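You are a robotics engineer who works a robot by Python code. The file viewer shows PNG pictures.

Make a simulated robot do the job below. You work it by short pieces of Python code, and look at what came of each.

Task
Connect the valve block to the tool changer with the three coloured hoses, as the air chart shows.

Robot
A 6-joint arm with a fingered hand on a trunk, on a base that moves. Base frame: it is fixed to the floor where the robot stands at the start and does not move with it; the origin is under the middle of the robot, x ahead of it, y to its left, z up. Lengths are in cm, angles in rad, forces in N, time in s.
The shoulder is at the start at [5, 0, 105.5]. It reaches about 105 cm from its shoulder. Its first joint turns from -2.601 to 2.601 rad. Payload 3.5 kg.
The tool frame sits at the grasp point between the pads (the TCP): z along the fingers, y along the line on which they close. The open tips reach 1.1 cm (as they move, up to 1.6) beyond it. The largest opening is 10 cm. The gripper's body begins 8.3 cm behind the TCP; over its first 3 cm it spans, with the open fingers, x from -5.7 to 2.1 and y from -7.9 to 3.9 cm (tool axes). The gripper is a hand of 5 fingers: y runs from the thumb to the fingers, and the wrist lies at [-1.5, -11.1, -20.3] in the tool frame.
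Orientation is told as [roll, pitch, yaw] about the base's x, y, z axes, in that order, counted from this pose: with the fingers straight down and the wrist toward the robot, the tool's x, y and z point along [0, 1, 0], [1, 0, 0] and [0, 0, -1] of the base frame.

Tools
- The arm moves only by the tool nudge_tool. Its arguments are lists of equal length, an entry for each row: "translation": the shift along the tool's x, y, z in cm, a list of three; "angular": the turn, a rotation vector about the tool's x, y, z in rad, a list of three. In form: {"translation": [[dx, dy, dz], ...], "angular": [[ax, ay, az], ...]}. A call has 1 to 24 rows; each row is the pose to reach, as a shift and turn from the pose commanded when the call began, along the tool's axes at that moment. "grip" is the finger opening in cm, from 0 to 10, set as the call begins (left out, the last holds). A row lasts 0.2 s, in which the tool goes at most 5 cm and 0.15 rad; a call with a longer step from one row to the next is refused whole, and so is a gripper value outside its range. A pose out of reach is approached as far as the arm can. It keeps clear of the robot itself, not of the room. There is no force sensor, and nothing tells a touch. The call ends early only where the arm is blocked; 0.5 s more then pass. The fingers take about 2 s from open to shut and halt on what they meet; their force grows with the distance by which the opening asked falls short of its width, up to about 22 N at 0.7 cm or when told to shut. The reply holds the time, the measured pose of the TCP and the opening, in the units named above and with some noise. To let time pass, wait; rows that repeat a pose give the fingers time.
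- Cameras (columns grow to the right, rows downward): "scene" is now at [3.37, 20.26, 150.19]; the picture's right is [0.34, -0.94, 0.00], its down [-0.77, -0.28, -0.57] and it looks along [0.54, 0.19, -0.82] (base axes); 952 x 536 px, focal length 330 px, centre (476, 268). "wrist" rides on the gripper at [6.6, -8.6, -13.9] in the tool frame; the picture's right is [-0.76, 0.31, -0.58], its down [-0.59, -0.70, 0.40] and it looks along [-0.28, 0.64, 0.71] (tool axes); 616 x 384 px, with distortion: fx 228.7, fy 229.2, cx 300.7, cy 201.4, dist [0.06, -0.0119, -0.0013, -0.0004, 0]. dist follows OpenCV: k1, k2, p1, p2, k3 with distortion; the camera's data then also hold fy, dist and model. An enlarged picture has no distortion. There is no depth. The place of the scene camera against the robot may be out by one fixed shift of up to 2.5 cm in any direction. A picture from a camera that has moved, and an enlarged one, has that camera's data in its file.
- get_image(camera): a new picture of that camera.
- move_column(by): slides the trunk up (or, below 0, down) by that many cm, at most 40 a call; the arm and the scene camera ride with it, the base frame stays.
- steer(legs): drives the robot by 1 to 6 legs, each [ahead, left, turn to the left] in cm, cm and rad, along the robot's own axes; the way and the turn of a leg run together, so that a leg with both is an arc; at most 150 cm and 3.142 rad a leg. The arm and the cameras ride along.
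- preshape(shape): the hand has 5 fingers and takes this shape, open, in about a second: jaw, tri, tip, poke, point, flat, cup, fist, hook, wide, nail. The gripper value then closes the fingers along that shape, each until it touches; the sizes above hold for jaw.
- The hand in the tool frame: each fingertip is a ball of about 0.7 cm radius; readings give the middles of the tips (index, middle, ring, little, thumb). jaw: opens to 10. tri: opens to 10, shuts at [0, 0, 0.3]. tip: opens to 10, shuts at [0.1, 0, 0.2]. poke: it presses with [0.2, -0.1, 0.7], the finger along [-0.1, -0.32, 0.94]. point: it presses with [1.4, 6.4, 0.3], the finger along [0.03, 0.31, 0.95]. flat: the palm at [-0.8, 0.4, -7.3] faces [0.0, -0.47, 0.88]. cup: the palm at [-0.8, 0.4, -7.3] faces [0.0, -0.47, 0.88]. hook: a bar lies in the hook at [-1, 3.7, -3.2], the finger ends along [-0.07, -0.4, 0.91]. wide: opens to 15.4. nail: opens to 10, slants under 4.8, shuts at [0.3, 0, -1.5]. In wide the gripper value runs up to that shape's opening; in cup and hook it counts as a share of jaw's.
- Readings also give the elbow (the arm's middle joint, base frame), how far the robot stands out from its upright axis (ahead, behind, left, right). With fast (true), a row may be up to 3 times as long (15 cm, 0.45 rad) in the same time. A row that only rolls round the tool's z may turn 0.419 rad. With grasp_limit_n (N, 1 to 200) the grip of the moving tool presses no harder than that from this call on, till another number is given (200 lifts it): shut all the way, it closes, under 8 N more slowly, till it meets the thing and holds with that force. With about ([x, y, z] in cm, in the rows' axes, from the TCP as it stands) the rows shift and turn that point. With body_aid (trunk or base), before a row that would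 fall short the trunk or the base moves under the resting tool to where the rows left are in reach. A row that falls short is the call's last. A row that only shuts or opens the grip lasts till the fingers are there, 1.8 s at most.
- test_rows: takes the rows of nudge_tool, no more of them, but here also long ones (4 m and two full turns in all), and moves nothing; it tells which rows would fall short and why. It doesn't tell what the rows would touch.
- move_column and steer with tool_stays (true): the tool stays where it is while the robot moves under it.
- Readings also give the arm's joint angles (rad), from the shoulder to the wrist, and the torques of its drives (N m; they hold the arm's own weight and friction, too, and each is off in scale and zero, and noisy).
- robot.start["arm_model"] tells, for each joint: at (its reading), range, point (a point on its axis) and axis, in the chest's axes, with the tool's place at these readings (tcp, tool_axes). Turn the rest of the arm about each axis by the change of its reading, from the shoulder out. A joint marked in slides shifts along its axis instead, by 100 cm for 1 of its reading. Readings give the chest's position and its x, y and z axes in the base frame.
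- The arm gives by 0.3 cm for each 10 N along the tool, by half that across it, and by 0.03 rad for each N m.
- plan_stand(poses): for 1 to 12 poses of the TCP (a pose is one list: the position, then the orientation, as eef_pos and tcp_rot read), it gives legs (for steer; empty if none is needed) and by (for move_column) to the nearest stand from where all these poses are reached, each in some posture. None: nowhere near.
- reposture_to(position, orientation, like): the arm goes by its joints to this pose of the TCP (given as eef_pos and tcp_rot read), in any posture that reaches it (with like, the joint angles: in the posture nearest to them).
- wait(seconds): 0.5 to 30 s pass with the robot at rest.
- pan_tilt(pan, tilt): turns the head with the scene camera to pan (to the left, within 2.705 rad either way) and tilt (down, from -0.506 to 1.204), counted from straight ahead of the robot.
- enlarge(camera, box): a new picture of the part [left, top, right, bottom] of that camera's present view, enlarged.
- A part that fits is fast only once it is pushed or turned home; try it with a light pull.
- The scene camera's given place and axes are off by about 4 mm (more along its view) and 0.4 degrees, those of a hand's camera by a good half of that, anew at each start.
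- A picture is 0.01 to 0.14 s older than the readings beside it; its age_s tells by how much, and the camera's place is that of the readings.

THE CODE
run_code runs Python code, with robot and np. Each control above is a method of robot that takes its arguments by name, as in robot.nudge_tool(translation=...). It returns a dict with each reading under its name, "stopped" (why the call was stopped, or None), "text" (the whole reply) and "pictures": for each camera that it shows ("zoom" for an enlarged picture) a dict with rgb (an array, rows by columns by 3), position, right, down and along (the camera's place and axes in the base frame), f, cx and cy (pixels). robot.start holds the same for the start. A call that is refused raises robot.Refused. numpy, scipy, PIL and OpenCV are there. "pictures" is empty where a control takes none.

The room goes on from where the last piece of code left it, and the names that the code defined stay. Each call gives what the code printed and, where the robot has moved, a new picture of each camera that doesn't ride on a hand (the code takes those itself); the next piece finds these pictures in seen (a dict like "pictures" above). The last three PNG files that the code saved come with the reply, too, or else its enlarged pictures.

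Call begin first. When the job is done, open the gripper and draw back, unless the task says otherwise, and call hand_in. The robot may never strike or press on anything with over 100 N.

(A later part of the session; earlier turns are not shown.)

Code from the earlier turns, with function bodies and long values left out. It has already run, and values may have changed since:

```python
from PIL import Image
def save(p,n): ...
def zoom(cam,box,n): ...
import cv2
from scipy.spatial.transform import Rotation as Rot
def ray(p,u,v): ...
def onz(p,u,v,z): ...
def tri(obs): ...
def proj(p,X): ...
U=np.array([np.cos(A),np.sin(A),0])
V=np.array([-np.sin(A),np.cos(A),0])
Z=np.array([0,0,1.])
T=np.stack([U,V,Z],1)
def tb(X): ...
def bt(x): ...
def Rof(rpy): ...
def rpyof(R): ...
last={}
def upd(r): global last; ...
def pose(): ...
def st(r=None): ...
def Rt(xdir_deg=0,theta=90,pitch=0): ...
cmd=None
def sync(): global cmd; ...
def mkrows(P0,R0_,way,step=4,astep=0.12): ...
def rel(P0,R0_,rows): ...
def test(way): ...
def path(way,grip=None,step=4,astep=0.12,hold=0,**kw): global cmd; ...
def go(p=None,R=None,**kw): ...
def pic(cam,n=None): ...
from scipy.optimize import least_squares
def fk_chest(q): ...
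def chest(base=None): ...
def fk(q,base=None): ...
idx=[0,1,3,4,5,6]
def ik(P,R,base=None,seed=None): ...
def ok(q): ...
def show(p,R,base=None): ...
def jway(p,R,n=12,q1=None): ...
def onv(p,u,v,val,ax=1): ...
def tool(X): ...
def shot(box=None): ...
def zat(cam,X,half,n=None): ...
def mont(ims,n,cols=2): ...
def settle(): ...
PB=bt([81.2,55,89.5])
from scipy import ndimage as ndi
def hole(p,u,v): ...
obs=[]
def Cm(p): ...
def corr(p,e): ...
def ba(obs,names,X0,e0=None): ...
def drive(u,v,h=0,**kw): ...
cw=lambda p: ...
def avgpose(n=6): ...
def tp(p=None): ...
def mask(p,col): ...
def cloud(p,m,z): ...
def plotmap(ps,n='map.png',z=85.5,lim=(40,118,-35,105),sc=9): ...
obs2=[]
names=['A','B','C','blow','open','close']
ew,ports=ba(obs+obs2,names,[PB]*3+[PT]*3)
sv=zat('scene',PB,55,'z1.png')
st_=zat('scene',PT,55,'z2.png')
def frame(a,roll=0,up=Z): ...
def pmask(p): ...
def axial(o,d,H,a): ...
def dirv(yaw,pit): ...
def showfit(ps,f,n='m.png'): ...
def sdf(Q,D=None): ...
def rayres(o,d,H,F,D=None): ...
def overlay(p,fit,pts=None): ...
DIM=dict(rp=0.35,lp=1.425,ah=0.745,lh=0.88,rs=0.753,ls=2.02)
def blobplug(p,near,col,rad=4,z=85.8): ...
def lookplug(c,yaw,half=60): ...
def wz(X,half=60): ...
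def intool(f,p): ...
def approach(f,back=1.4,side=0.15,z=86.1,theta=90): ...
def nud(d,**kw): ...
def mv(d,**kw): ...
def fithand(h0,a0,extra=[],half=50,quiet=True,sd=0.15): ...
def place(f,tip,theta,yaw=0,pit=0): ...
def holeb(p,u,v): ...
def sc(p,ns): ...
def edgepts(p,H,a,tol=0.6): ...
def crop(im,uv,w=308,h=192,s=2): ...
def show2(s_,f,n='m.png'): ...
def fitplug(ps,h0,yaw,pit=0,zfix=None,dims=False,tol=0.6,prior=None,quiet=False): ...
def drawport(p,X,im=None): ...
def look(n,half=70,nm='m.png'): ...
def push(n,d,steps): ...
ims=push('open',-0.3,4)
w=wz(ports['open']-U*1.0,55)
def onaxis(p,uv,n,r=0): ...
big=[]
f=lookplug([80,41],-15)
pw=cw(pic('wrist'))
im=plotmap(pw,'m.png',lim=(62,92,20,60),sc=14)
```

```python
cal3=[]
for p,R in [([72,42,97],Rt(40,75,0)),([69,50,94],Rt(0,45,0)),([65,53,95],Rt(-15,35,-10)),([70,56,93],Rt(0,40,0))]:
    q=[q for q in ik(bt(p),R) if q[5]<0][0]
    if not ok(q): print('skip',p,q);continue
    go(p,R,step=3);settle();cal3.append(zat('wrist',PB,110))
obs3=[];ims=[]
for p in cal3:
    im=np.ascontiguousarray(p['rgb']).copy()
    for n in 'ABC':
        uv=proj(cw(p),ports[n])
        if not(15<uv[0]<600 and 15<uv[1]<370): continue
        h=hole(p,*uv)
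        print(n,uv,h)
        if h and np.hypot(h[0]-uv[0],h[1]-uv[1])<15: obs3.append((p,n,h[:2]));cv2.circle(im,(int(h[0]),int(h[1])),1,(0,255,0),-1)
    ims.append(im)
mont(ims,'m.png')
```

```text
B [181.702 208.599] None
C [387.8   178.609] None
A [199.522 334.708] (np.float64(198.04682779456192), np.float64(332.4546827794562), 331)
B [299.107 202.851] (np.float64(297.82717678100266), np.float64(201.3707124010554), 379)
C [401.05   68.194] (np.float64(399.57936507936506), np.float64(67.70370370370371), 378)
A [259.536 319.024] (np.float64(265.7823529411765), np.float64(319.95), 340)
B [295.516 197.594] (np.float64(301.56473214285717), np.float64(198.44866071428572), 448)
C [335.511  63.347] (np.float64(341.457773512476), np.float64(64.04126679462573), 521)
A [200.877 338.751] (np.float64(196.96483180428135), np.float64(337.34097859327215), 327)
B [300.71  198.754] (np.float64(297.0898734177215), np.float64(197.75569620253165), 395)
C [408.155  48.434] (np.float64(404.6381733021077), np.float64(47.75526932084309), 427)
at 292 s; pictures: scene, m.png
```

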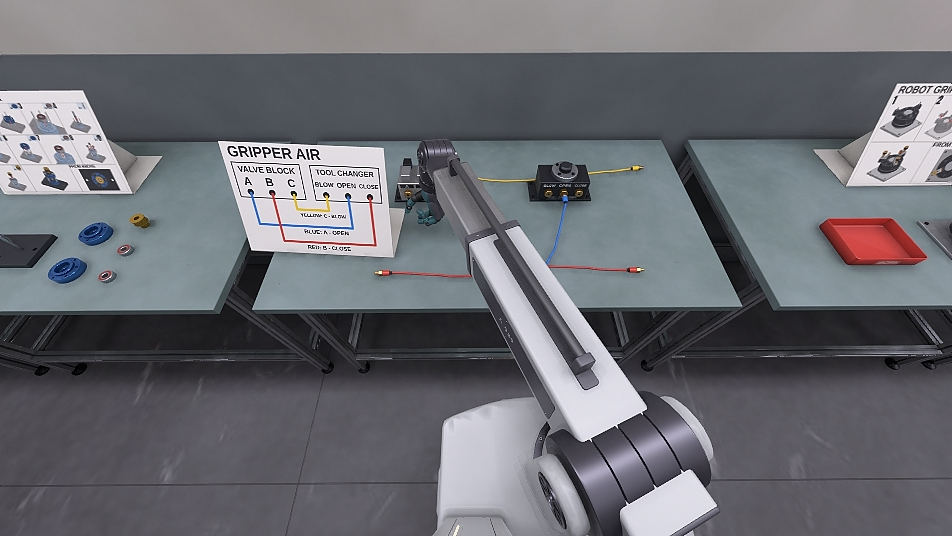

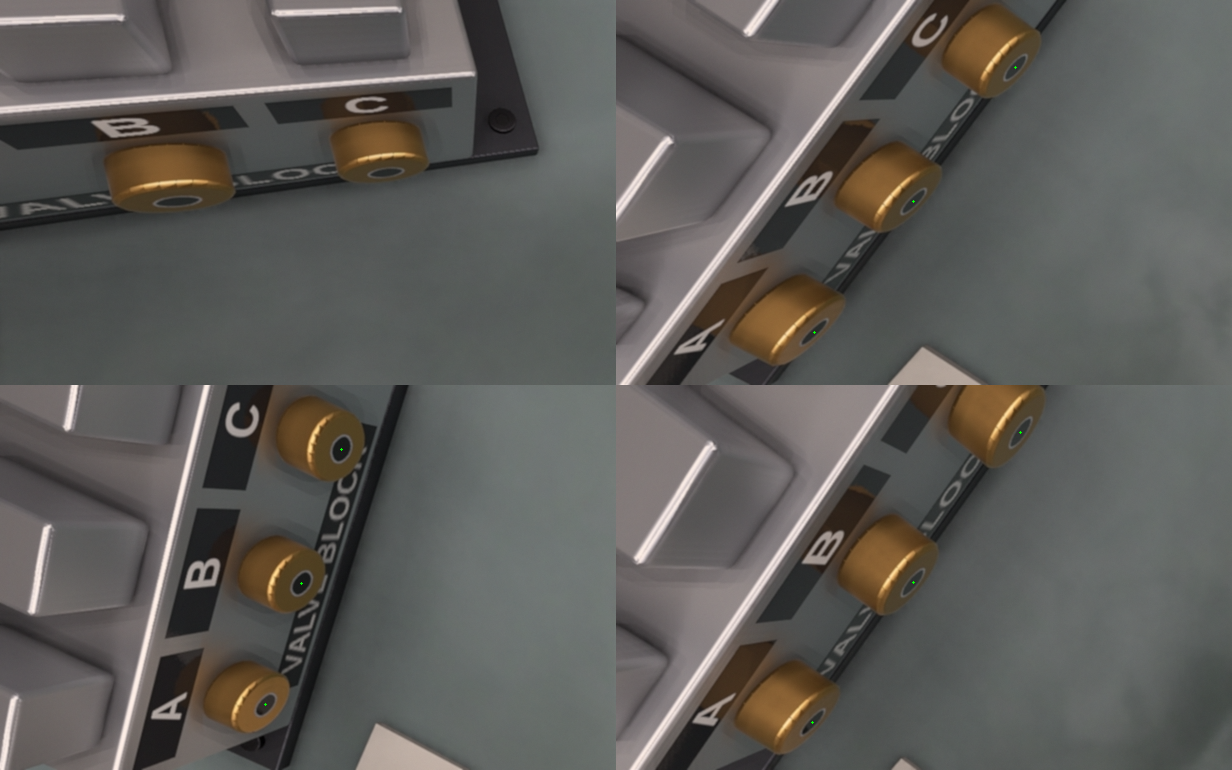

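```python
obs3+=[(cal3[0],'B',(177.5,201.5)),(cal3[0],'C',(385.5,172.5))]
def ba2(ob):
    vs=[];[vs.append(p) for p,_,_ in ob if not any(p is v for v in vs)]
    vi=[next(i for i,v in enumerate(vs) if v is p) for p,_,_ in ob]
    def P_(x,n):
        k=names.index(n);b=k//3;c=x[6+3*b:9+3*b];yw=x[13+b];return bt(c+(1-k%3)*x[12]*np.array([-np.sin(yw),np.cos(yw),0]))
    def f(x):
        res=[]
        for (p,n,uv),i in zip(ob,vi):
            q=corr(p,x[:6]);o,d=ray(q,*uv);v=P_(x,n)-o-x[15+3*i:18+3*i];res+=list((v-d*(v@d))/0.02)
        return np.r_[res,x[:3]/0.3,x[3:6]/0.005,x[15:]/0.07,(x[8]-x[11])/0.1]
    o=least_squares(f,np.r_[ew,tb(ports['B']),tb(ports['open']),4.8,0,0,np.zeros(3*len(vs))]);x=o.x
    print('e',x[:6],'d',x[12],'yaw',np.degrees(x[13:15]),'rms',np.sqrt(np.mean(o.fun[:3*len(ob)]**2))*0.02,'view sd',x[15:].std())
    out={n:P_(x,n) for n in names}
    for n in names: print(n,tb(out[n]))
    return x[:6],out
ew,ports=ba2(obs+obs2+obs3)
path([(bt([70,48,97]),Rt(20,65)),(bt([77,36,92]),Rt(60,90))],step=3,grip=3.2);settle()
f=lookplug([79,37.3],60);showfit([f['p']],f)
```

```text
e [ 0.221 -0.016 -0.039  0.002 -0.     0.005] d 4.799748992729181 yaw [-0.183 -0.25 ] rms 0.004539648225838168 view sd 0.03621175464958227
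A [81.033 59.77  89.499]
B [81.018 54.971 89.499]
C [81.003 50.171 89.499]
blow [81.073 15.695 89.5  ]
open [81.052 10.896 89.5  ]
close [81.031  6.096 89.5  ]
hex front [79.279 38.407 85.805] yaw,pitch,roll [62.545 -0.132 38.305] n [347] med res 0.006
at 295 s; pictures: scene, m.png
```

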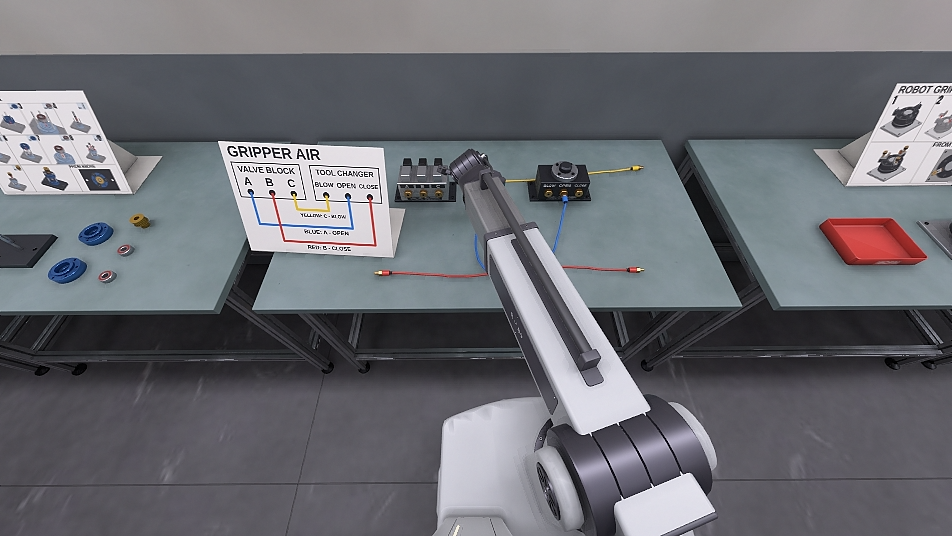

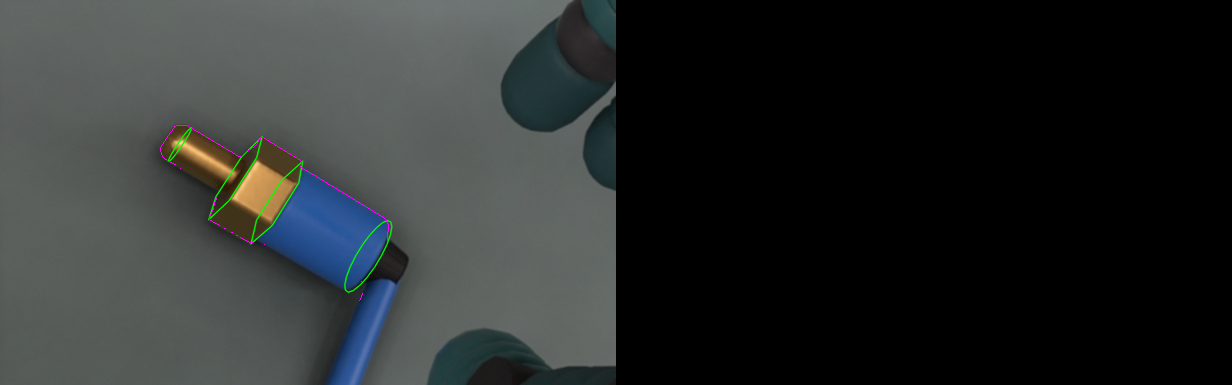

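```python
def grasp(f,back=1.45,theta=90,force=15):
    g=approach(f,back=back,theta=theta)
    nud([g['h'][0]-back,g['h'][1]+0.15,0])
    go(grip=0,grasp_limit_n=force,hold=3)
    mv([0,0,2.5],step=0.8);settle()
    f2=fithand(np.array([back,-0.2,0.4]),np.array([1.,0,0]));print(last['finger_gap'],np.array(last['fingertips'])[[0,1,4]].tolist())
    mont([overlay(g['p'],g),overlay(f2['p'],f2)],'m.png');return f2
f=grasp(f,1.5)
```

```text
err [-0.19   0.145  0.066]
hex front [79.26  38.315 85.802] yaw,pitch,roll [62.304 -0.042 41.661] n [230] med res 0.006
in tool [ 1.572 -0.165  0.369] [ 1.     0.007 -0.   ] tcp [78.685 36.842 86.172] [-0.48, 15.59, -0.62, -5.39, -0.39, 0.58, -0.14]
plug tip [80.153 39.418 87.945] yaw,pitch [57.8 -1.5] | in tool: hex [ 1.476 -0.01   0.591] axis [0.996 0.085 0.028] tip [2.896 0.111 0.631] n [280]
0.84 [[0.91, 1.31, 0.32], [-0.97, 0.92, 0.4], [-0.02, -1.38, 0.33]]
at 302 s; pictures: scene, m.png
```

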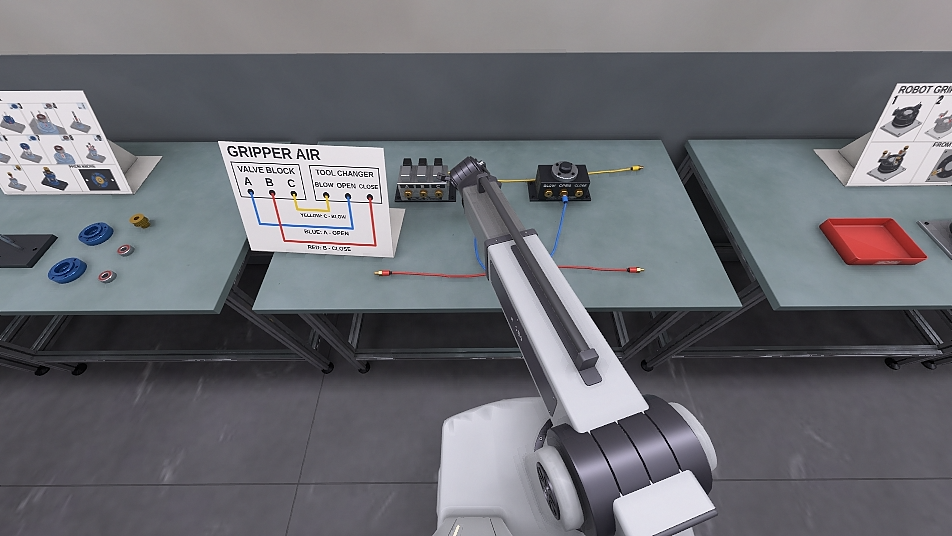

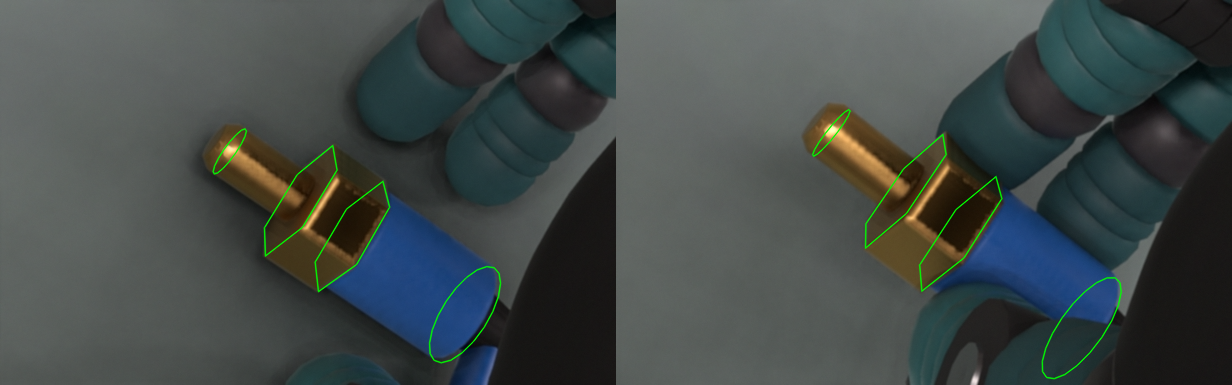

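```python
def align(f,n,theta,stand=2.5,ns=None,move=True):
    PP=tb(ports[n]);ns=ns or (list('ABC') if n in 'ABC' else ['blow','open','close'])
    sz=zat('scene',bt(PP+[-2,0,0]),45);s_=sc(sz,ns)
    f=fithand(f['h'],f['at'],[s_],half=60)
    print('tip - port',tb(f['tip'])-PP)
    mont([crop(overlay(s_,f,f['E'][1][0]),proj(s_,f['H'])),drawport(f['p'],ports[n],overlay(f['p'],f)),sz['rgb'][60:444,168:784]],'m.png');f['s']=s_
    return f
PA=tb(ports['A'])
p_,R_=place(f,PA+[-2.5,0,0],45,yaw=-0.2);show(p_,R_)
path([(bt([75,40,91]),Rt(35,75)),(bt([73,48,91.5]),Rt(5,50)),(bt(p_+[-1,-2,0.8]),R_),(bt(p_),R_)],step=1.5,astep=0.1);settle();st()
f=align(f,'A',45)
```

```text
[75.621 59.295 89.792] [-0.446  1.454  0.     0.242  0.097 -1.327  1.952] True
   [75.621 59.295 89.792] [-0.446  1.455  0.     0.242 -3.044  1.327 -1.19 ] False
t 307.4 stopped None tcp(UVZ) [75.403 59.359 89.79 ] x [0.996 0.039 0.078] z [ 0.027  0.708 -0.706] gap 0.81 
  q [-0.443, 1.454, 0.0, 0.241, 0.103, -1.328, 1.946] base [ 2.654 22.314] 0.324 chest z 120.25
scene align []
plug tip [78.388 59.779 90.184] yaw,pitch [-0.1  7.3] | in tool: hex [ 1.57  -0.309  0.224] axis [ 0.998 -0.006 -0.063] tip [ 2.992 -0.317  0.135] n [172, 121]
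tip - port [-2.645  0.009  0.684]
at 307 s; pictures: scene, m.png
```

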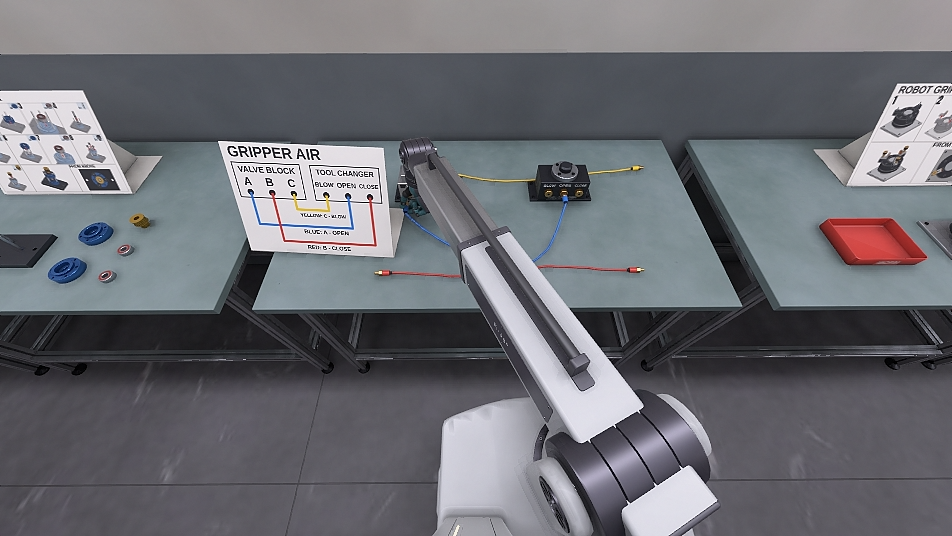

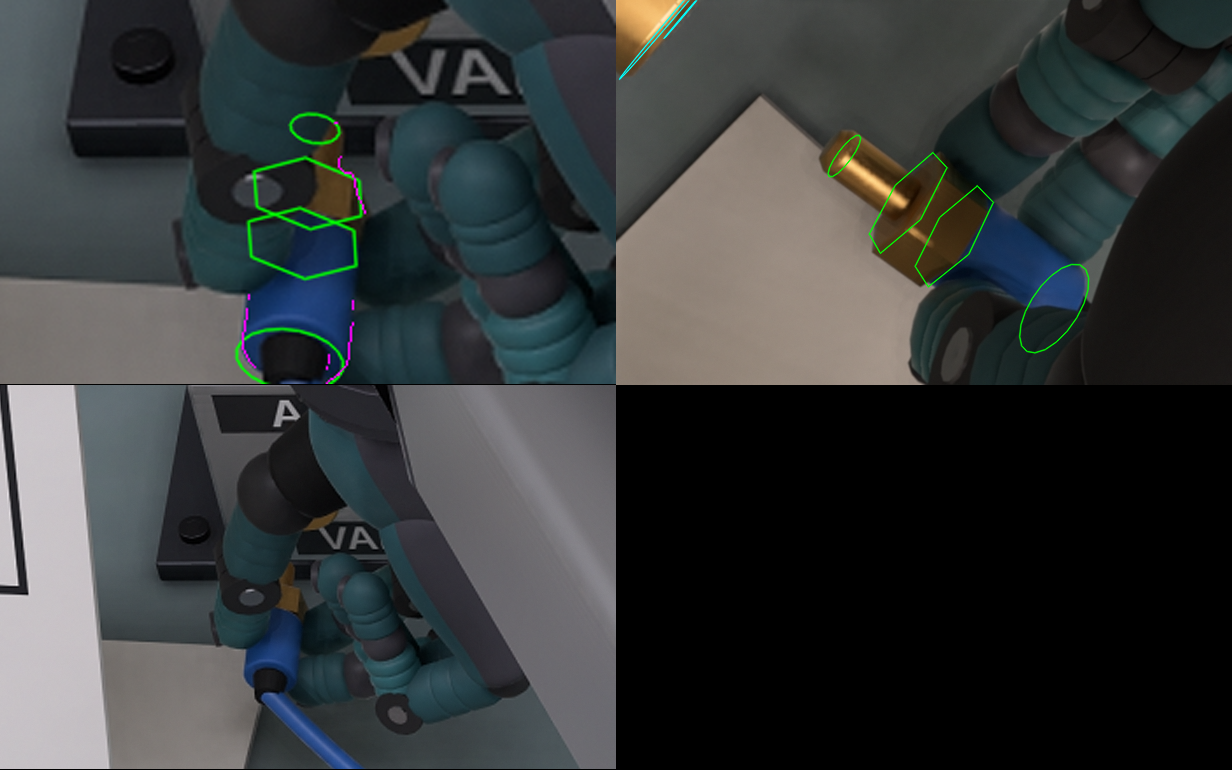

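```python
def pmask(p):
    im=cv2.GaussianBlur(p['rgb'].astype(np.float32),(0,0),0.8);R_,G_,B_=im[...,0],im[...,1],im[...,2]
    warm=(R_-B_>0.27*R_+3)&(R_>G_*1.02);blue=(B_>G_*1.35)&(B_>R_*1.6)&(B_>35)
    m=ndi.binary_fill_holes(ndi.binary_closing(warm|blue,iterations=2))
    mx=im.max(2);mn=im.min(2);bg=(mx-mn<0.28*mx)&(mx>42)&((G_>=R_-2)|(mx>100))
    return m,bg
shifts={}
def setshift(p,ns,key):
    q=sc(p,ns);shifts[key]=q['position']-np.array(p['position']);print(key,tb(shifts[key]))
setshift(sv,list('ABC'),'V');setshift(st_,['blow','open'],'T')
def scn(p,key):
    q=dict(p);q['position']=np.array(p['position'])+shifts[key];q.pop('TR',None);return q
def align(f,n,half=60):
    PP=tb(ports[n]);key='V' if n in 'ABC' else 'T'
    sz=zat('scene',bt(PP+[-2,0,0]),45);s_=scn(sz,key)
    f=fithand(f['h'],f['at'],[s_],half=half)
    print('tip - port',tb(f['tip'])-PP)
    mont([crop(overlay(s_,f,f['E'][1][0]),proj(s_,f['H']-f['a'])),drawport(f['p'],ports[n],overlay(f['p'],f,f['E'][0][0])),drawport(s_,ports[n])[60:444,168:784]],'m.png');f['s']=s_
    return f
f=align(f,'A')
print(proj(scn(sv,'V'),bt([83.5,64,86])),tb(sv['position']),tb(f['s']['position']-shifts['V']))
f_=fithand(f['h'],f['at'])
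```

```text
scene align [array([-0.13,  0.08, -0.11]), array([-0.14,  0.07, -0.13]), array([-0.15,  0.06, -0.14])]
V [-0.69  -0.48  -0.826]
scene align [array([-0.19, -0.07, -0.17]), array([-0.22, -0.08, -0.19])]
T [-0.754 -0.627 -0.88 ]
plug tip [78.328 59.887 89.767] yaw,pitch [0.7 3.5] | in tool: hex [ 1.48  -0.149  0.511] axis [ 1.     0.031 -0.006] tip [ 2.904 -0.105  0.502] n [227, 115]
tip - port [-2.705  0.116  0.268]
[237.289 264.365] [  6.652  39.263 164.71 ] [  6.653  39.453 164.69 ]
plug tip [78.337 59.868 89.748] yaw,pitch [0.1 1.4] | in tool: hex [ 1.489 -0.169  0.486] axis [0.998 0.065 0.012] tip [ 2.911 -0.077  0.503] n [274]
at 307 s; pictures: m.png
```

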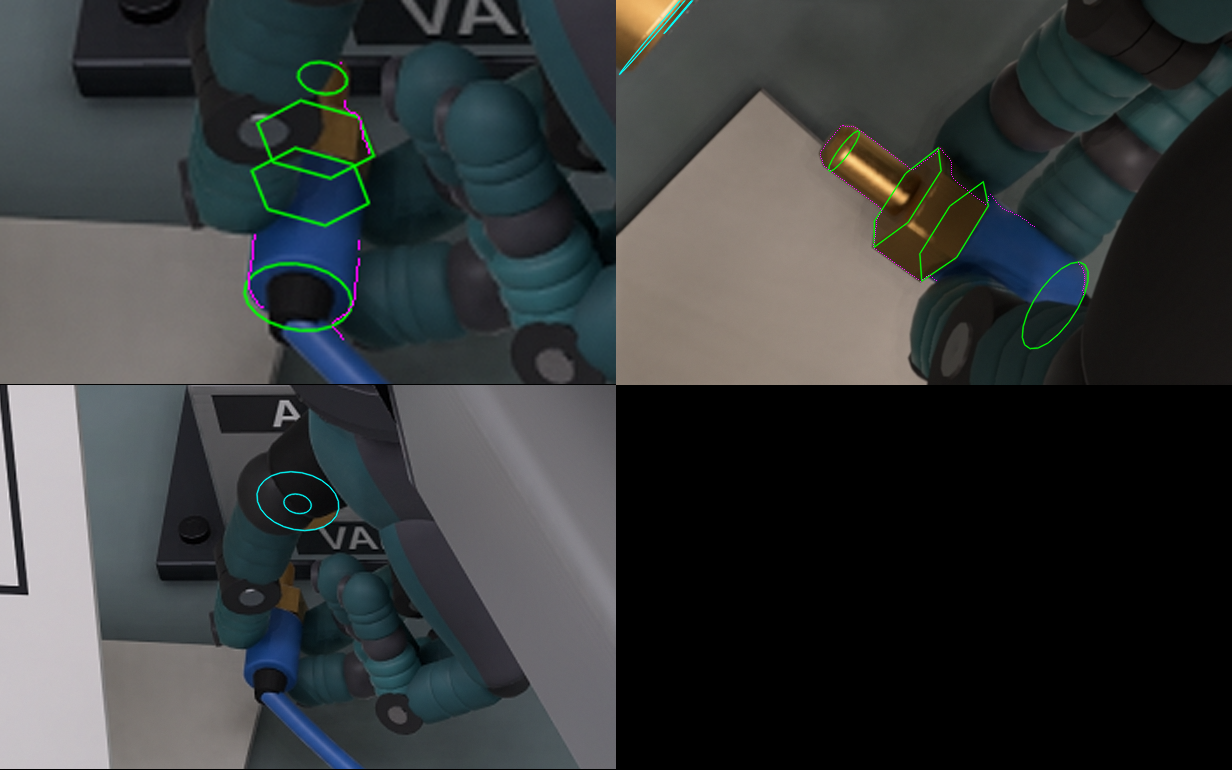

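```python
def correct(f,n,stand,dyaw=None,dpit=None):
    """turn about the tip so that the axis is along the port, and shift the tip to stand cm before it"""
    yw,pt=np.degrees(f['x'][3:5]);yw=yw+0.2 if dyaw is None else dyaw;pt=pt if dpit is None else dpit
    D=T@Rot.from_euler('zy',[-yw,pt],degrees=True).as_matrix()@T.T
    tipt=f['h']+f['at']*DIM['lp'];R=D@cmd[1]
    P=cmd[0]+cmd[1]@tipt-R@tipt+(ports[n]-U*stand-f['tip'])
    path([(P,R)],step=0.7,astep=0.05);settle()
correct(f,'A',0.4,dyaw=0.5,dpit=2.3)
w,s=look('A')
```

```text
tcp [77.884 59.254 89.584] cmd [77.926 59.205 89.64 ] tq [-0.29, 18.32, -0.52, -3.51, 0.16, 0.2, -0.11] [[0.95, 1.04, 0.3], [-0.97, 0.92, 0.4], [-0.15, -1.42, 0.29]]
at 309 s; pictures: scene, m.png
```

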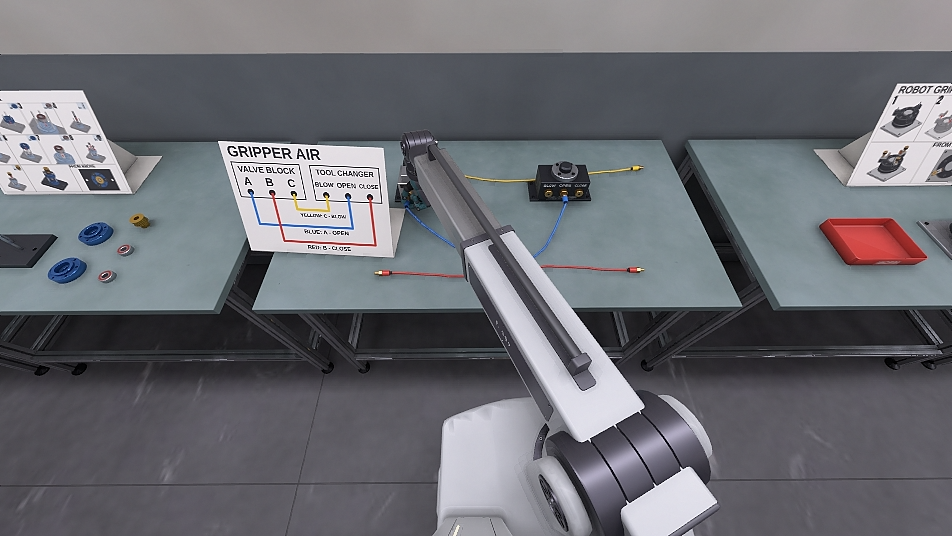

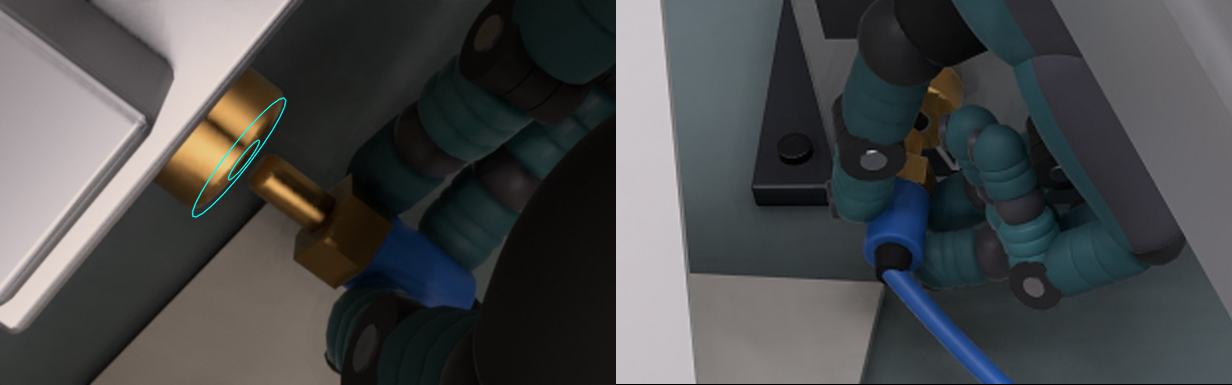

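```python
def gapof(w,n,col):
    X=ports[n];c=np.array(w['position'])-X;c-=U*(c@U);c/=np.linalg.norm(c);sd=np.cross(U,c)
    ts=np.arange(-3.2,-0.5,0.01);out=[];im=cv2.GaussianBlur(w['rgb'].astype(np.float32),(0,0),0.8)
    for ang in (-0.3,0,0.3):
        uv=np.array([proj(w,X+U*t+0.78*(c*np.cos(ang)+sd*np.sin(ang))) for t in ts])-.5
        v=np.stack([ndi.map_coordinates(im[...,k],[uv[:,1],uv[:,0]],order=1) for k in range(3)],1)+1
        m={'blue':v[:,2]>v[:,0]*1.2,'red':(v[:,0]>v[:,1]*1.9)&(v[:,1]<v[:,2]*1.35),'yellow':(v[:,1]>v[:,0]*0.74)&(v[:,0]>v[:,2]*2.2)}[col]
        k=np.nonzero(ndi.binary_opening(m,iterations=8))[0]
        out.append(-ts[k.max()]-0.88 if len(k) else np.nan)
    return np.array(out)
def force():
    q=np.array(last['joint angles']);return last['joint torques'][3],last['joint torques'][5]
def push(n,d,steps,col,fmax=30,t0=0.15):
    ims=[]
    for i in range(steps):
        mv([d,0,0]);settle();w=wz(ports[n]-U*1.0,60);ims.append(w);F=(last['joint torques'][5]-t0)/0.23
        print('cmdU %.2f'%tb(cmd[0])[0],'tcp',tb(w['TP']).round(2),'gap',gapof(w,n,col).round(2),'F %.1f'%F,'slide',last['joint torques'][3],'tips x',np.array(last['fingertips'])[[0,1,4],0])
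        if abs(F)>fmax: break
    return ims
go(grip=0,grasp_limit_n=22,hold=1)
ims=push('A',0.15,16,'blue',fmax=20);mont(ims[-4:],'m.png')
```

```text
cmdU 78.08 tcp [77.84 59.23 89.47] gap [1.69 1.66 1.67] F 0.4 slide -3.84 tips x [ 0.77 -0.92  0.04]
cmdU 78.23 tcp [78.05 59.16 89.5 ] gap [1.49 1.47 1.48] F 0.3 slide -3.07 tips x [ 0.77 -0.92  0.04]
cmdU 78.38 tcp [78.3  59.06 89.53] gap [1.22 1.28 1.29] F 0.7 slide -3.04 tips x [ 0.67 -1.46 -0.13]
cmdU 78.53 tcp [78.2  59.21 89.59] gap [1.74 1.67 1.62] F 0.5 slide -3.31 tips x [ 0.78 -0.95 -0.43]
cmdU 78.68 tcp [78.53 59.13 89.43] gap [1.09 1.09 1.07] F 0.7 slide -2.86 tips x [ 0.89 -1.   -0.2 ]
cmdU 78.83 tcp [78.48 59.07 89.59] gap [1.14 1.14 1.12] F 4.6 slide -0.81 tips x [ 0.7  -0.63 -0.2 ]
cmdU 78.98 tcp [78.52 59.08 89.62] gap [1.1  1.1  1.08] F 6.3 slide 1.2 tips x [ 0.7  -0.63 -0.2 ]
cmdU 79.13 tcp [78.82 59.19 89.6 ] gap [0.71 0.67 0.66] F 7.3 slide 1.0 tips x [ 0.95 -0.85 -0.08]
cmdU 79.28 tcp [78.86 59.19 89.59] gap [0.7  0.66 0.65] F 9.1 slide 1.67 tips x [ 0.95 -0.85 -0.08]
cmdU 79.43 tcp [78.9  59.13 89.7 ] gap [0.69 0.66 0.65] F 11.9 slide 3.89 tips x [ 0.95 -0.85 -0.08]
cmdU 79.58 tcp [78.93 59.22 89.67] gap [0.67 0.63 0.62] F 15.7 slide 5.55 tips x [ 0.95 -0.85 -0.08]
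cmdU 79.73 tcp [78.97 59.21 89.65] gap [0.66 0.62 0.61] F 17.5 slide 7.16 tips x [ 0.95 -0.85 -0.08]
cmdU 79.88 tcp [79.04 59.19 89.68] gap [0.64 0.59 0.58] F 21.0 slide 9.57 tips x [ 0.95 -0.85 -0.08]
at 323 s; pictures: scene, m.png
```

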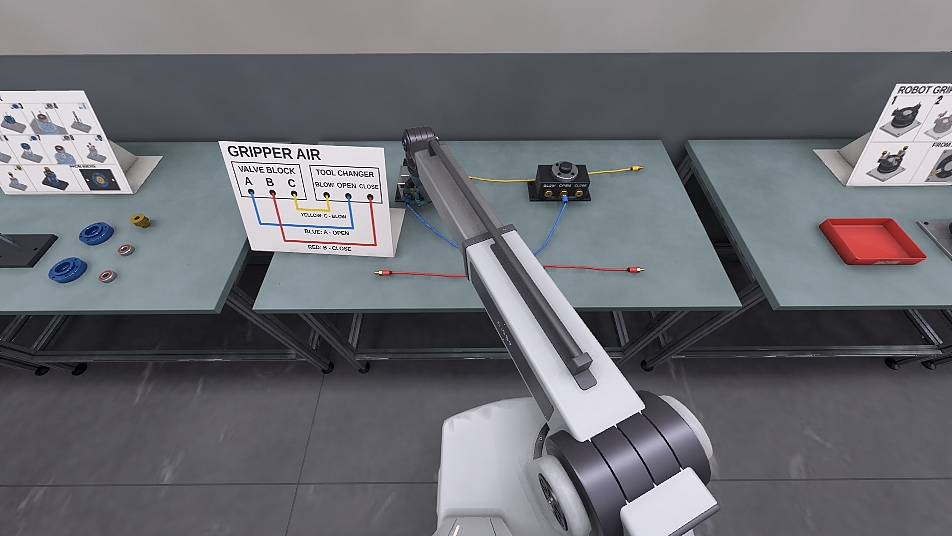

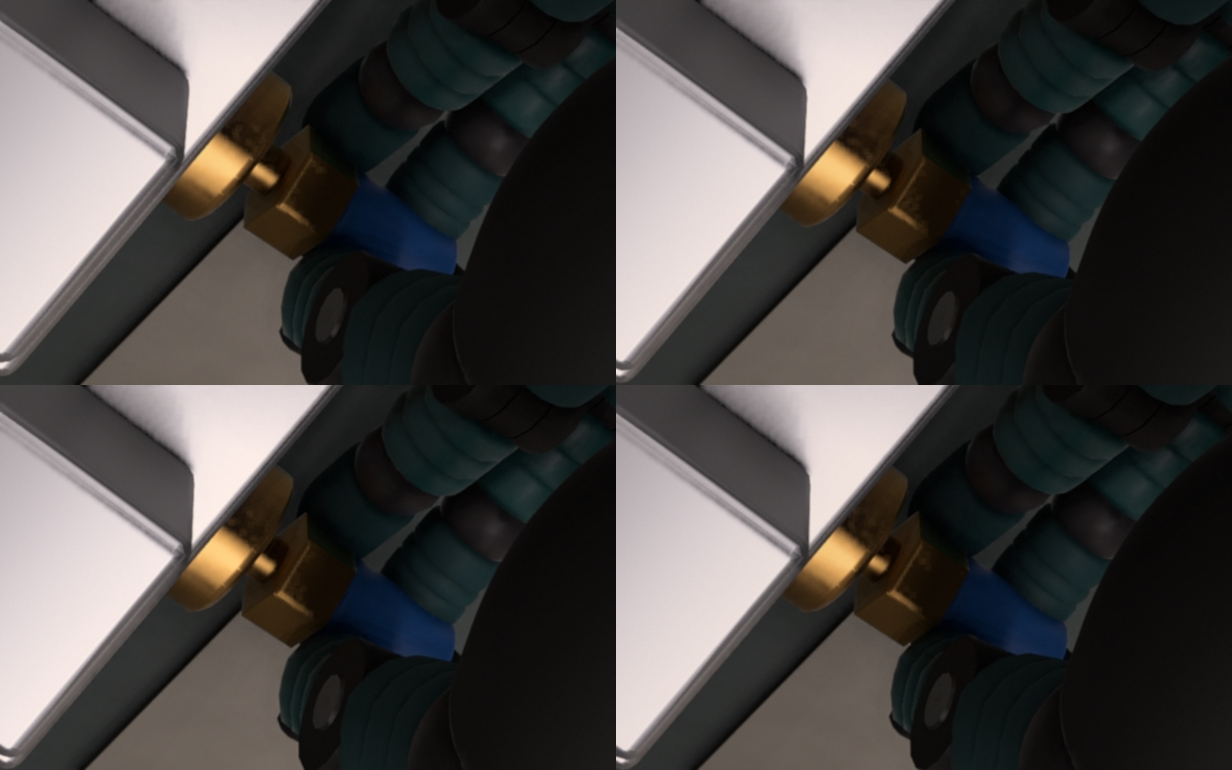

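```python
def jac():
    q=np.array(last['joint angles']);P,R,_=fk(q);J=[]
    for i in idx:
        d=np.zeros(7);d[i]=1e-4;P2,R2,_=fk(q+d)
        J.append(np.r_[tb(P2-P)/100/1e-4,tb(Rot.from_matrix(R2@R.T).as_rotvec())/1e-4])
    return np.array(J)
def wrench(t0,t=None):
    t=np.array(t if t is not None else last['joint torques'])[idx]-np.array(t0)[idx];J=jac()
    sg=np.array([0.3,0.6,1.5,0.1,0.15,0.05])
    Aa=np.r_[J/sg[:,None],np.diag([0,0,0,1/.05,1/.2,1/.2])];return np.linalg.lstsq(Aa,np.r_[t/sg,np.zeros(6)],rcond=None)[0]
tfree=[-0.29,18.45,-0.52,-3.3,0.16,0.22,-0.11]
print(jac().round(3));print(last['joint torques'],wrench(tfree))
P,R=tp();print('tool turn from command (deg, table axes)',np.degrees(tb(Rot.from_matrix(R@cmd[1].T).as_rotvec())))
f2=fithand(f['h'],f['at'],half=60);Image.fromarray(overlay(f2['p'],f2,f2['E'][0][0])).save('z1.png')
```

```text
[[ 0.368 -0.716 -0.    -0.     0.001 -1.   ]
 [ 0.282  0.122  0.804  0.399 -0.917 -0.001]
 [ 0.911  0.396 -0.111  0.    -0.     0.   ]
 [-0.081  0.2    0.052  0.911  0.396 -0.111]
 [ 0.211  0.083  0.043  0.384 -0.916 -0.119]
 [ 0.034 -0.014 -0.001  0.027  0.14  -0.99 ]]
[2.72, 22.22, -0.64, 9.57, -1.02, 4.97, 0.24] [17.62   4.161 -2.868 -0.024 -0.643  0.107]
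tool turn from command (deg, table axes) [-0.053  0.277  0.361]
plug tip [83.494 59.308 92.786] yaw,pitch [  5.3 -10. ] | in tool: hex [ 3.166 -2.212 -2.382] axis [0.977 0.107 0.187] tip [ 4.557 -2.06  -2.116] n [158]
at 323 s; pictures: z1.png
```

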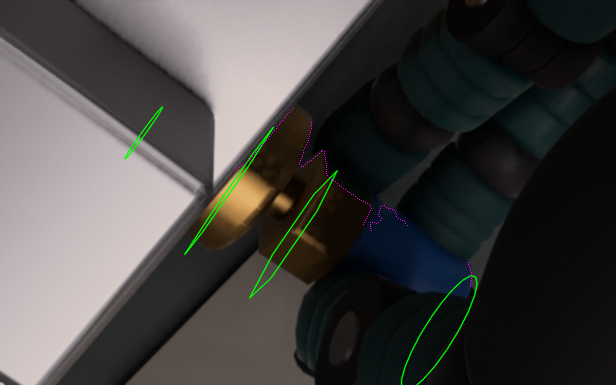

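```python
def step(d,n,col,t0=None):
    mv(d);settle();w=wz(ports[n]-U*1.0,60)
    print(d,'tcp',tb(w['TP']).round(2),'gap',gapof(w,n,col).round(2),'W',wrench(t0 or tfree).round(2),'tips x',np.array(last['fingertips'])[[0,1,4],0]);return w
ims=[step(d,'A','blue') for d in ([0,-0.1,0],[0,-0.1,0],[0,0,0.1],[0,0,-0.2],[0,0,-0.1],[0,0,0.2])]
mont(ims[-2:],'m.png')
```

```text
[0, -0.1, 0] tcp [79.28 59.24 89.65] gap [0.46 0.42 0.41] W [15.86  1.58 -3.39 -0.01 -0.52  0.12] tips x [ 0.75 -0.85 -0.06]
[0, -0.1, 0] tcp [79.29 59.21 89.63] gap [0.46 0.42 0.41] W [14.62 -0.18 -3.55 -0.03 -0.55  0.07] tips x [ 0.75 -0.81 -0.06]
[0, 0, 0.1] tcp [79.29 59.22 89.68] gap [0.46 0.41 0.4 ] W [15.23  1.08 -1.31 -0.03 -0.57  0.06] tips x [ 0.75 -0.81 -0.06]
[0, 0, -0.2] tcp [79.3  59.23 89.6 ] gap [0.41 0.37 0.36] W [14.89  1.25 -4.71 -0.01 -0.48  0.09] tips x [ 0.75 -0.73 -0.06]
[0, 0, -0.1] tcp [79.21 59.11 89.55] gap [0.51 0.48 0.47] W [12.4  -0.56 -4.75 -0.02 -0.45  0.08] tips x [ 0.84 -1.07 -0.11]
[0, 0, 0.2] tcp [79.31 59.09 89.52] gap [0.39 0.38 0.37] W [11.85 -0.12 -1.76 -0.02 -0.43  0.04] tips x [ 0.83 -1.02 -0.08]
at 329 s; pictures: scene, m.png
```

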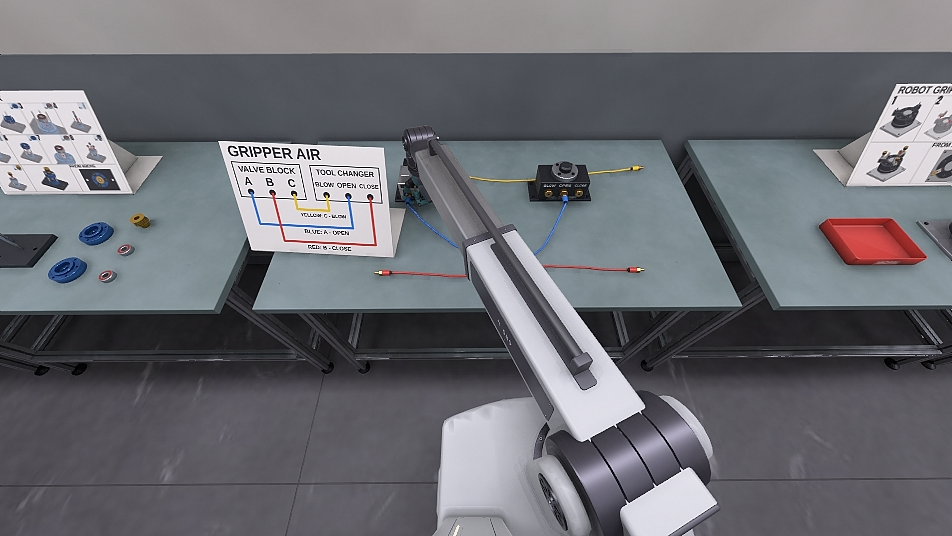

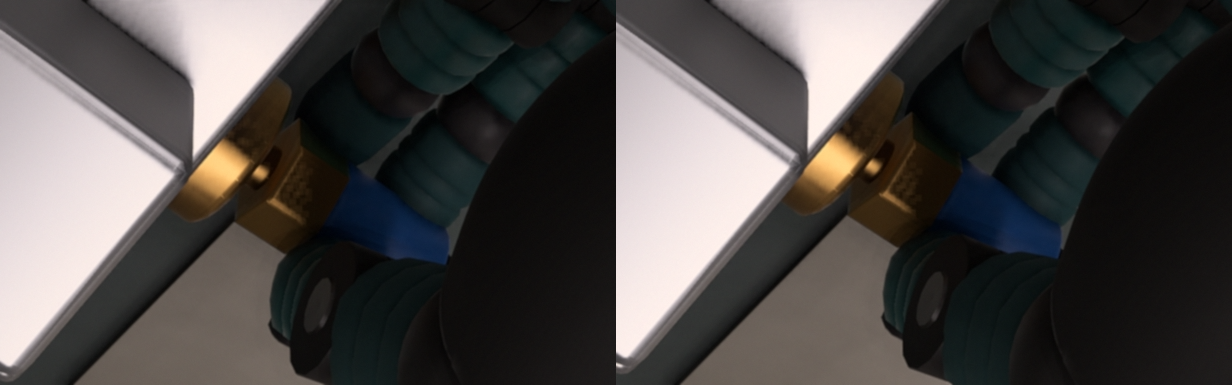

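```python
def rimof(w,n):
    X=ports[n];c=np.array(w['position'])-X;c-=U*(c@U);c/=np.linalg.norm(c);sd=np.cross(U,c)
    ts=np.arange(-0.8,0.6,0.01);out=[];im=cv2.GaussianBlur(w['rgb'].astype(np.float32),(0,0),0.8)
    for s in (-1,1):
        uv=np.array([proj(w,X+U*t+c*0.6+sd*s*1.02) for t in ts])-.5
        v=np.stack([ndi.map_coordinates(im[...,k],[uv[:,1],uv[:,0]],order=1) for k in range(3)],1)+1
        m=(v[:,0]-v[:,2]>0.4*v[:,0]);k=np.nonzero(ndi.binary_opening(m,iterations=4))[0]
        out.append(ts[k.min()] if len(k) else np.nan)
    return np.array(out)
def gap2(w,n,col): return np.nanmean(gapof(w,n,col))+np.nanmean(rimof(w,n))
for w in ims: print(gapof(w,'A','blue'),rimof(w,'A'),round(gap2(w,'A','blue'),3))
def step(d,n,col,t0=None):
    mv(d);settle();w=wz(ports[n]-U*1.0,60)
    print(d,'tcp',tb(w['TP']).round(2),'gap %.2f'%gap2(w,n,col),'W',wrench(t0 or tfree).round(2),'tips x',np.array(last['fingertips'])[[0,1,4],0]);return w
ims=[step(d,'A','blue') for d in ([0.15,0,0.05],[0.15,0,0.05],[0.1,0,0],[0,-0.1,0],[0,0.15,0.1],[0,-0.05,-0.1])]
mont(ims[-2:],'m.png')
```

```text
[0.46 0.42 0.41] [0.1  0.19] 0.575
[0.46 0.42 0.41] [0.1  0.19] 0.575
[0.46 0.41 0.4 ] [0.09 0.2 ] 0.568
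[0.41 0.37 0.36] [0.13 0.23] 0.56
[0.51 0.48 0.47] [0.08 0.05] 0.552
[0.39 0.38 0.37] [0.24 0.12] 0.56
[0.15, 0, 0.05] tcp [79.33 59.09 89.51] gap 0.86 W [15.04  0.77 -3.02 -0.04 -0.56  0.02] tips x [ 0.83 -1.02 -0.08]
[0.15, 0, 0.05] tcp [79.47 59.12 89.65] gap 0.55 W [18.21  1.67 -1.47 -0.02 -0.59  0.12] tips x [ 0.83 -1.02 -0.08]
[0.1, 0, 0] tcp [79.56 59.11 89.67] gap 0.53 W [16.66 -0.23 -2.63 -0.04 -0.65  0.18] tips x [ 0.69 -1.34 -0.39]
[0, -0.1, 0] tcp [79.57 59.09 89.67] gap 0.54 W [17.57 -1.9  -4.09 -0.03 -0.65  0.27] tips x [ 0.54 -1.31 -0.39]
[0, 0.15, 0.1] tcp [79.55 59.09 89.69] gap 0.54 W [16.4   1.31 -0.95 -0.02 -0.55  0.23] tips x [ 0.59 -1.31 -0.39]
[0, -0.05, -0.1] tcp [79.56 59.09 89.7 ] gap 0.54 W [16.16  1.7  -1.3  -0.02 -0.57  0.17] tips x [ 0.59 -1.31 -0.39]
at 334 s; pictures: scene, m.png
```

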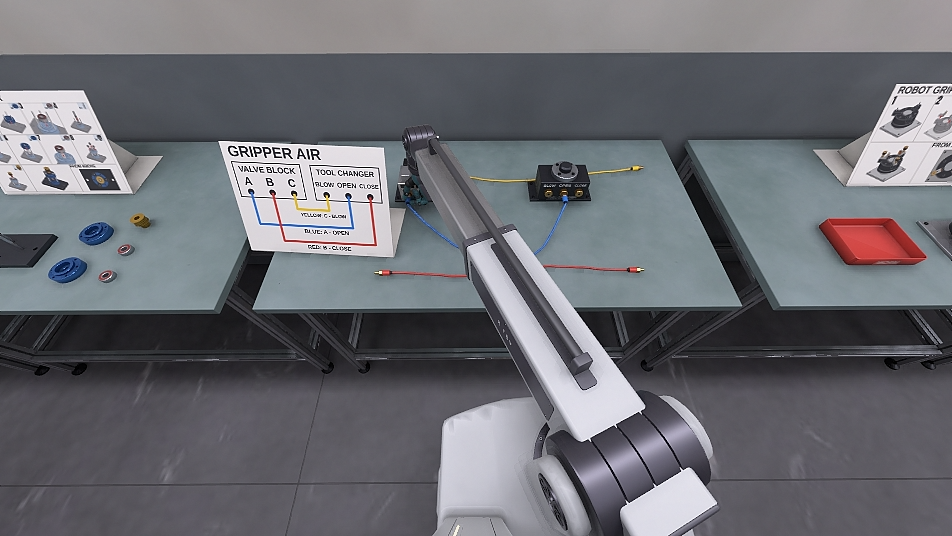

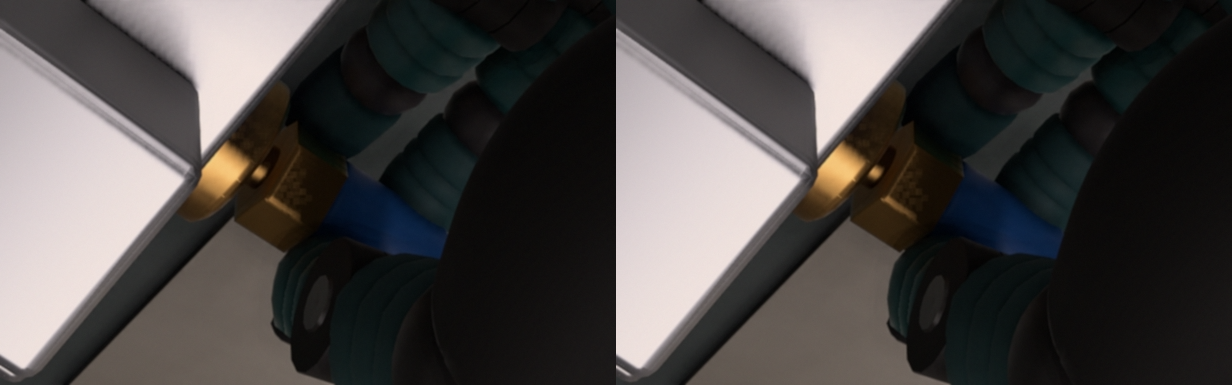

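```python
ims=[]
for i in range(9):
    ims.append(step([-0.2,0,0],'A','blue'))
    if wrench(tfree)[0]<-12: break
mont(ims[-2:],'m.png')
```

```text
[-0.2, 0, 0] tcp [79.52 59.09 89.68] gap 0.54 W [10.04 -0.14 -1.61 -0.01 -0.33  0.09] tips x [ 0.67 -1.31 -0.24]
[-0.2, 0, 0] tcp [79.38 59.17 89.67] gap 0.53 W [ 6.97 -0.86 -2.4  -0.03 -0.27  0.12] tips x [ 0.67 -1.2  -0.24]
[-0.2, 0, 0] tcp [79.33 59.16 89.66] gap 0.54 W [ 1.78 -2.06 -1.48 -0.03 -0.15 -0.03] tips x [ 0.67 -1.2  -0.21]
[-0.2, 0, 0] tcp [79.2  59.26 89.64] gap 0.55 W [-1.24 -3.05 -1.4  -0.02 -0.11 -0.03] tips x [ 0.79 -1.2  -0.14]
[-0.2, 0, 0] tcp [79.19 59.13 89.63] gap 0.55 W [-5.18 -3.51  0.14 -0.02  0.11 -0.07] tips x [ 0.79 -1.2  -0.14]
[-0.2, 0, 0] tcp [78.78 59.1  89.53] gap 0.94 W [-3.58 -2.    1.19 -0.01  0.11  0.  ] tips x [ 0.75 -0.85 -0.23]
[-0.2, 0, 0] tcp [78.74 59.11 89.53] gap 0.97 W [-6.04 -1.61  1.7  -0.01  0.1  -0.01] tips x [ 0.75 -0.78 -0.22]
[-0.2, 0, 0] tcp [78.41 58.93 89.69] gap 1.45 W [ 1.29  1.15  1.18 -0.   -0.09  0.03] tips x [ 0.75 -0.61 -0.2 ]
[-0.2, 0, 0] tcp [78.16 59.1  89.68] gap 1.47 W [ 0.83  0.06  0.17 -0.   -0.    0.01] tips x [ 0.66 -1.18  0.04]
at 344 s; pictures: scene, m.png
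```

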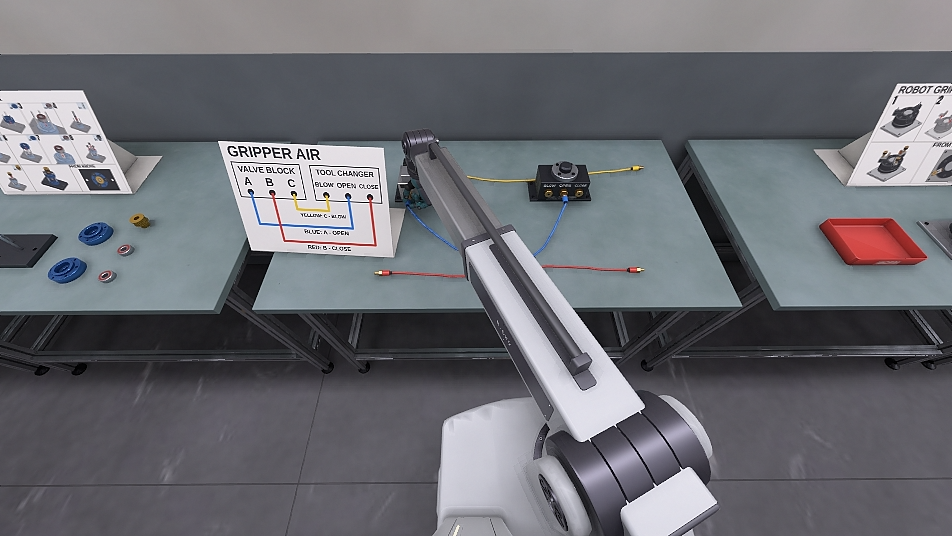

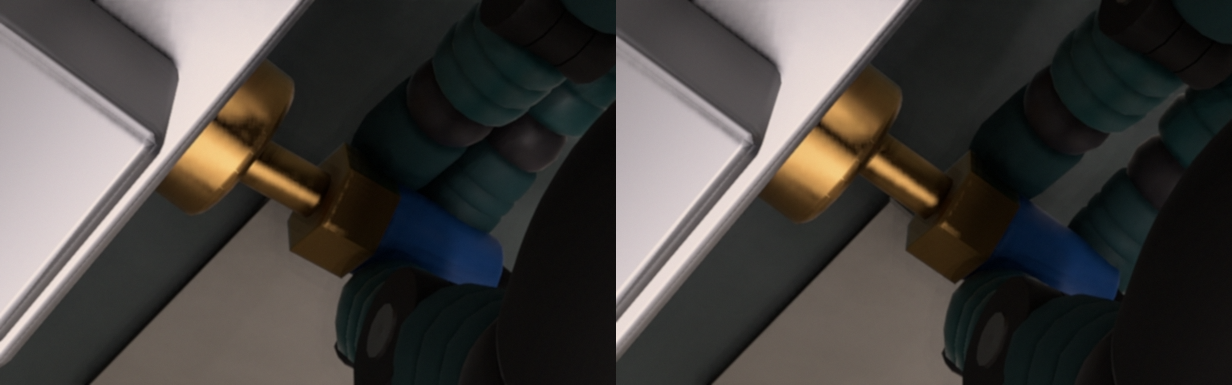

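```python
go(grip=0,grasp_limit_n=15,hold=0)
mv([-2.2,0.1,0],step=0.8);settle()
f=align(f,'A');f_=fithand(f['h'],f['at']);print(last['fingertips'],last['joint torques'])
```

```text
plug tip [78.91  59.834 89.841] yaw,pitch [5.3 4.9] | in tool: hex [ 1.507 -0.301  0.424] axis [ 0.997 -0.073  0.011] tip [ 2.928 -0.405  0.44 ] n [226, 87]
tip - port [-2.123  0.063  0.342]
plug tip [78.89  59.842 89.729] yaw,pitch [4.5 3.6] | in tool: hex [ 1.481 -0.264  0.501] axis [ 0.999 -0.048  0.017] tip [ 2.904 -0.333  0.524] n [275]
[[0.77, 1.1, 0.31], [-0.8, 0.96, 0.39], [-2.28, -1.98, -5.49], [-3.14, -1.69, -6.2], [-0.08, -1.29, 0.33]] [-0.19, 17.75, -0.43, -2.99, 0.18, 0.24, -0.07]
at 346 s; pictures: scene, m.png
```

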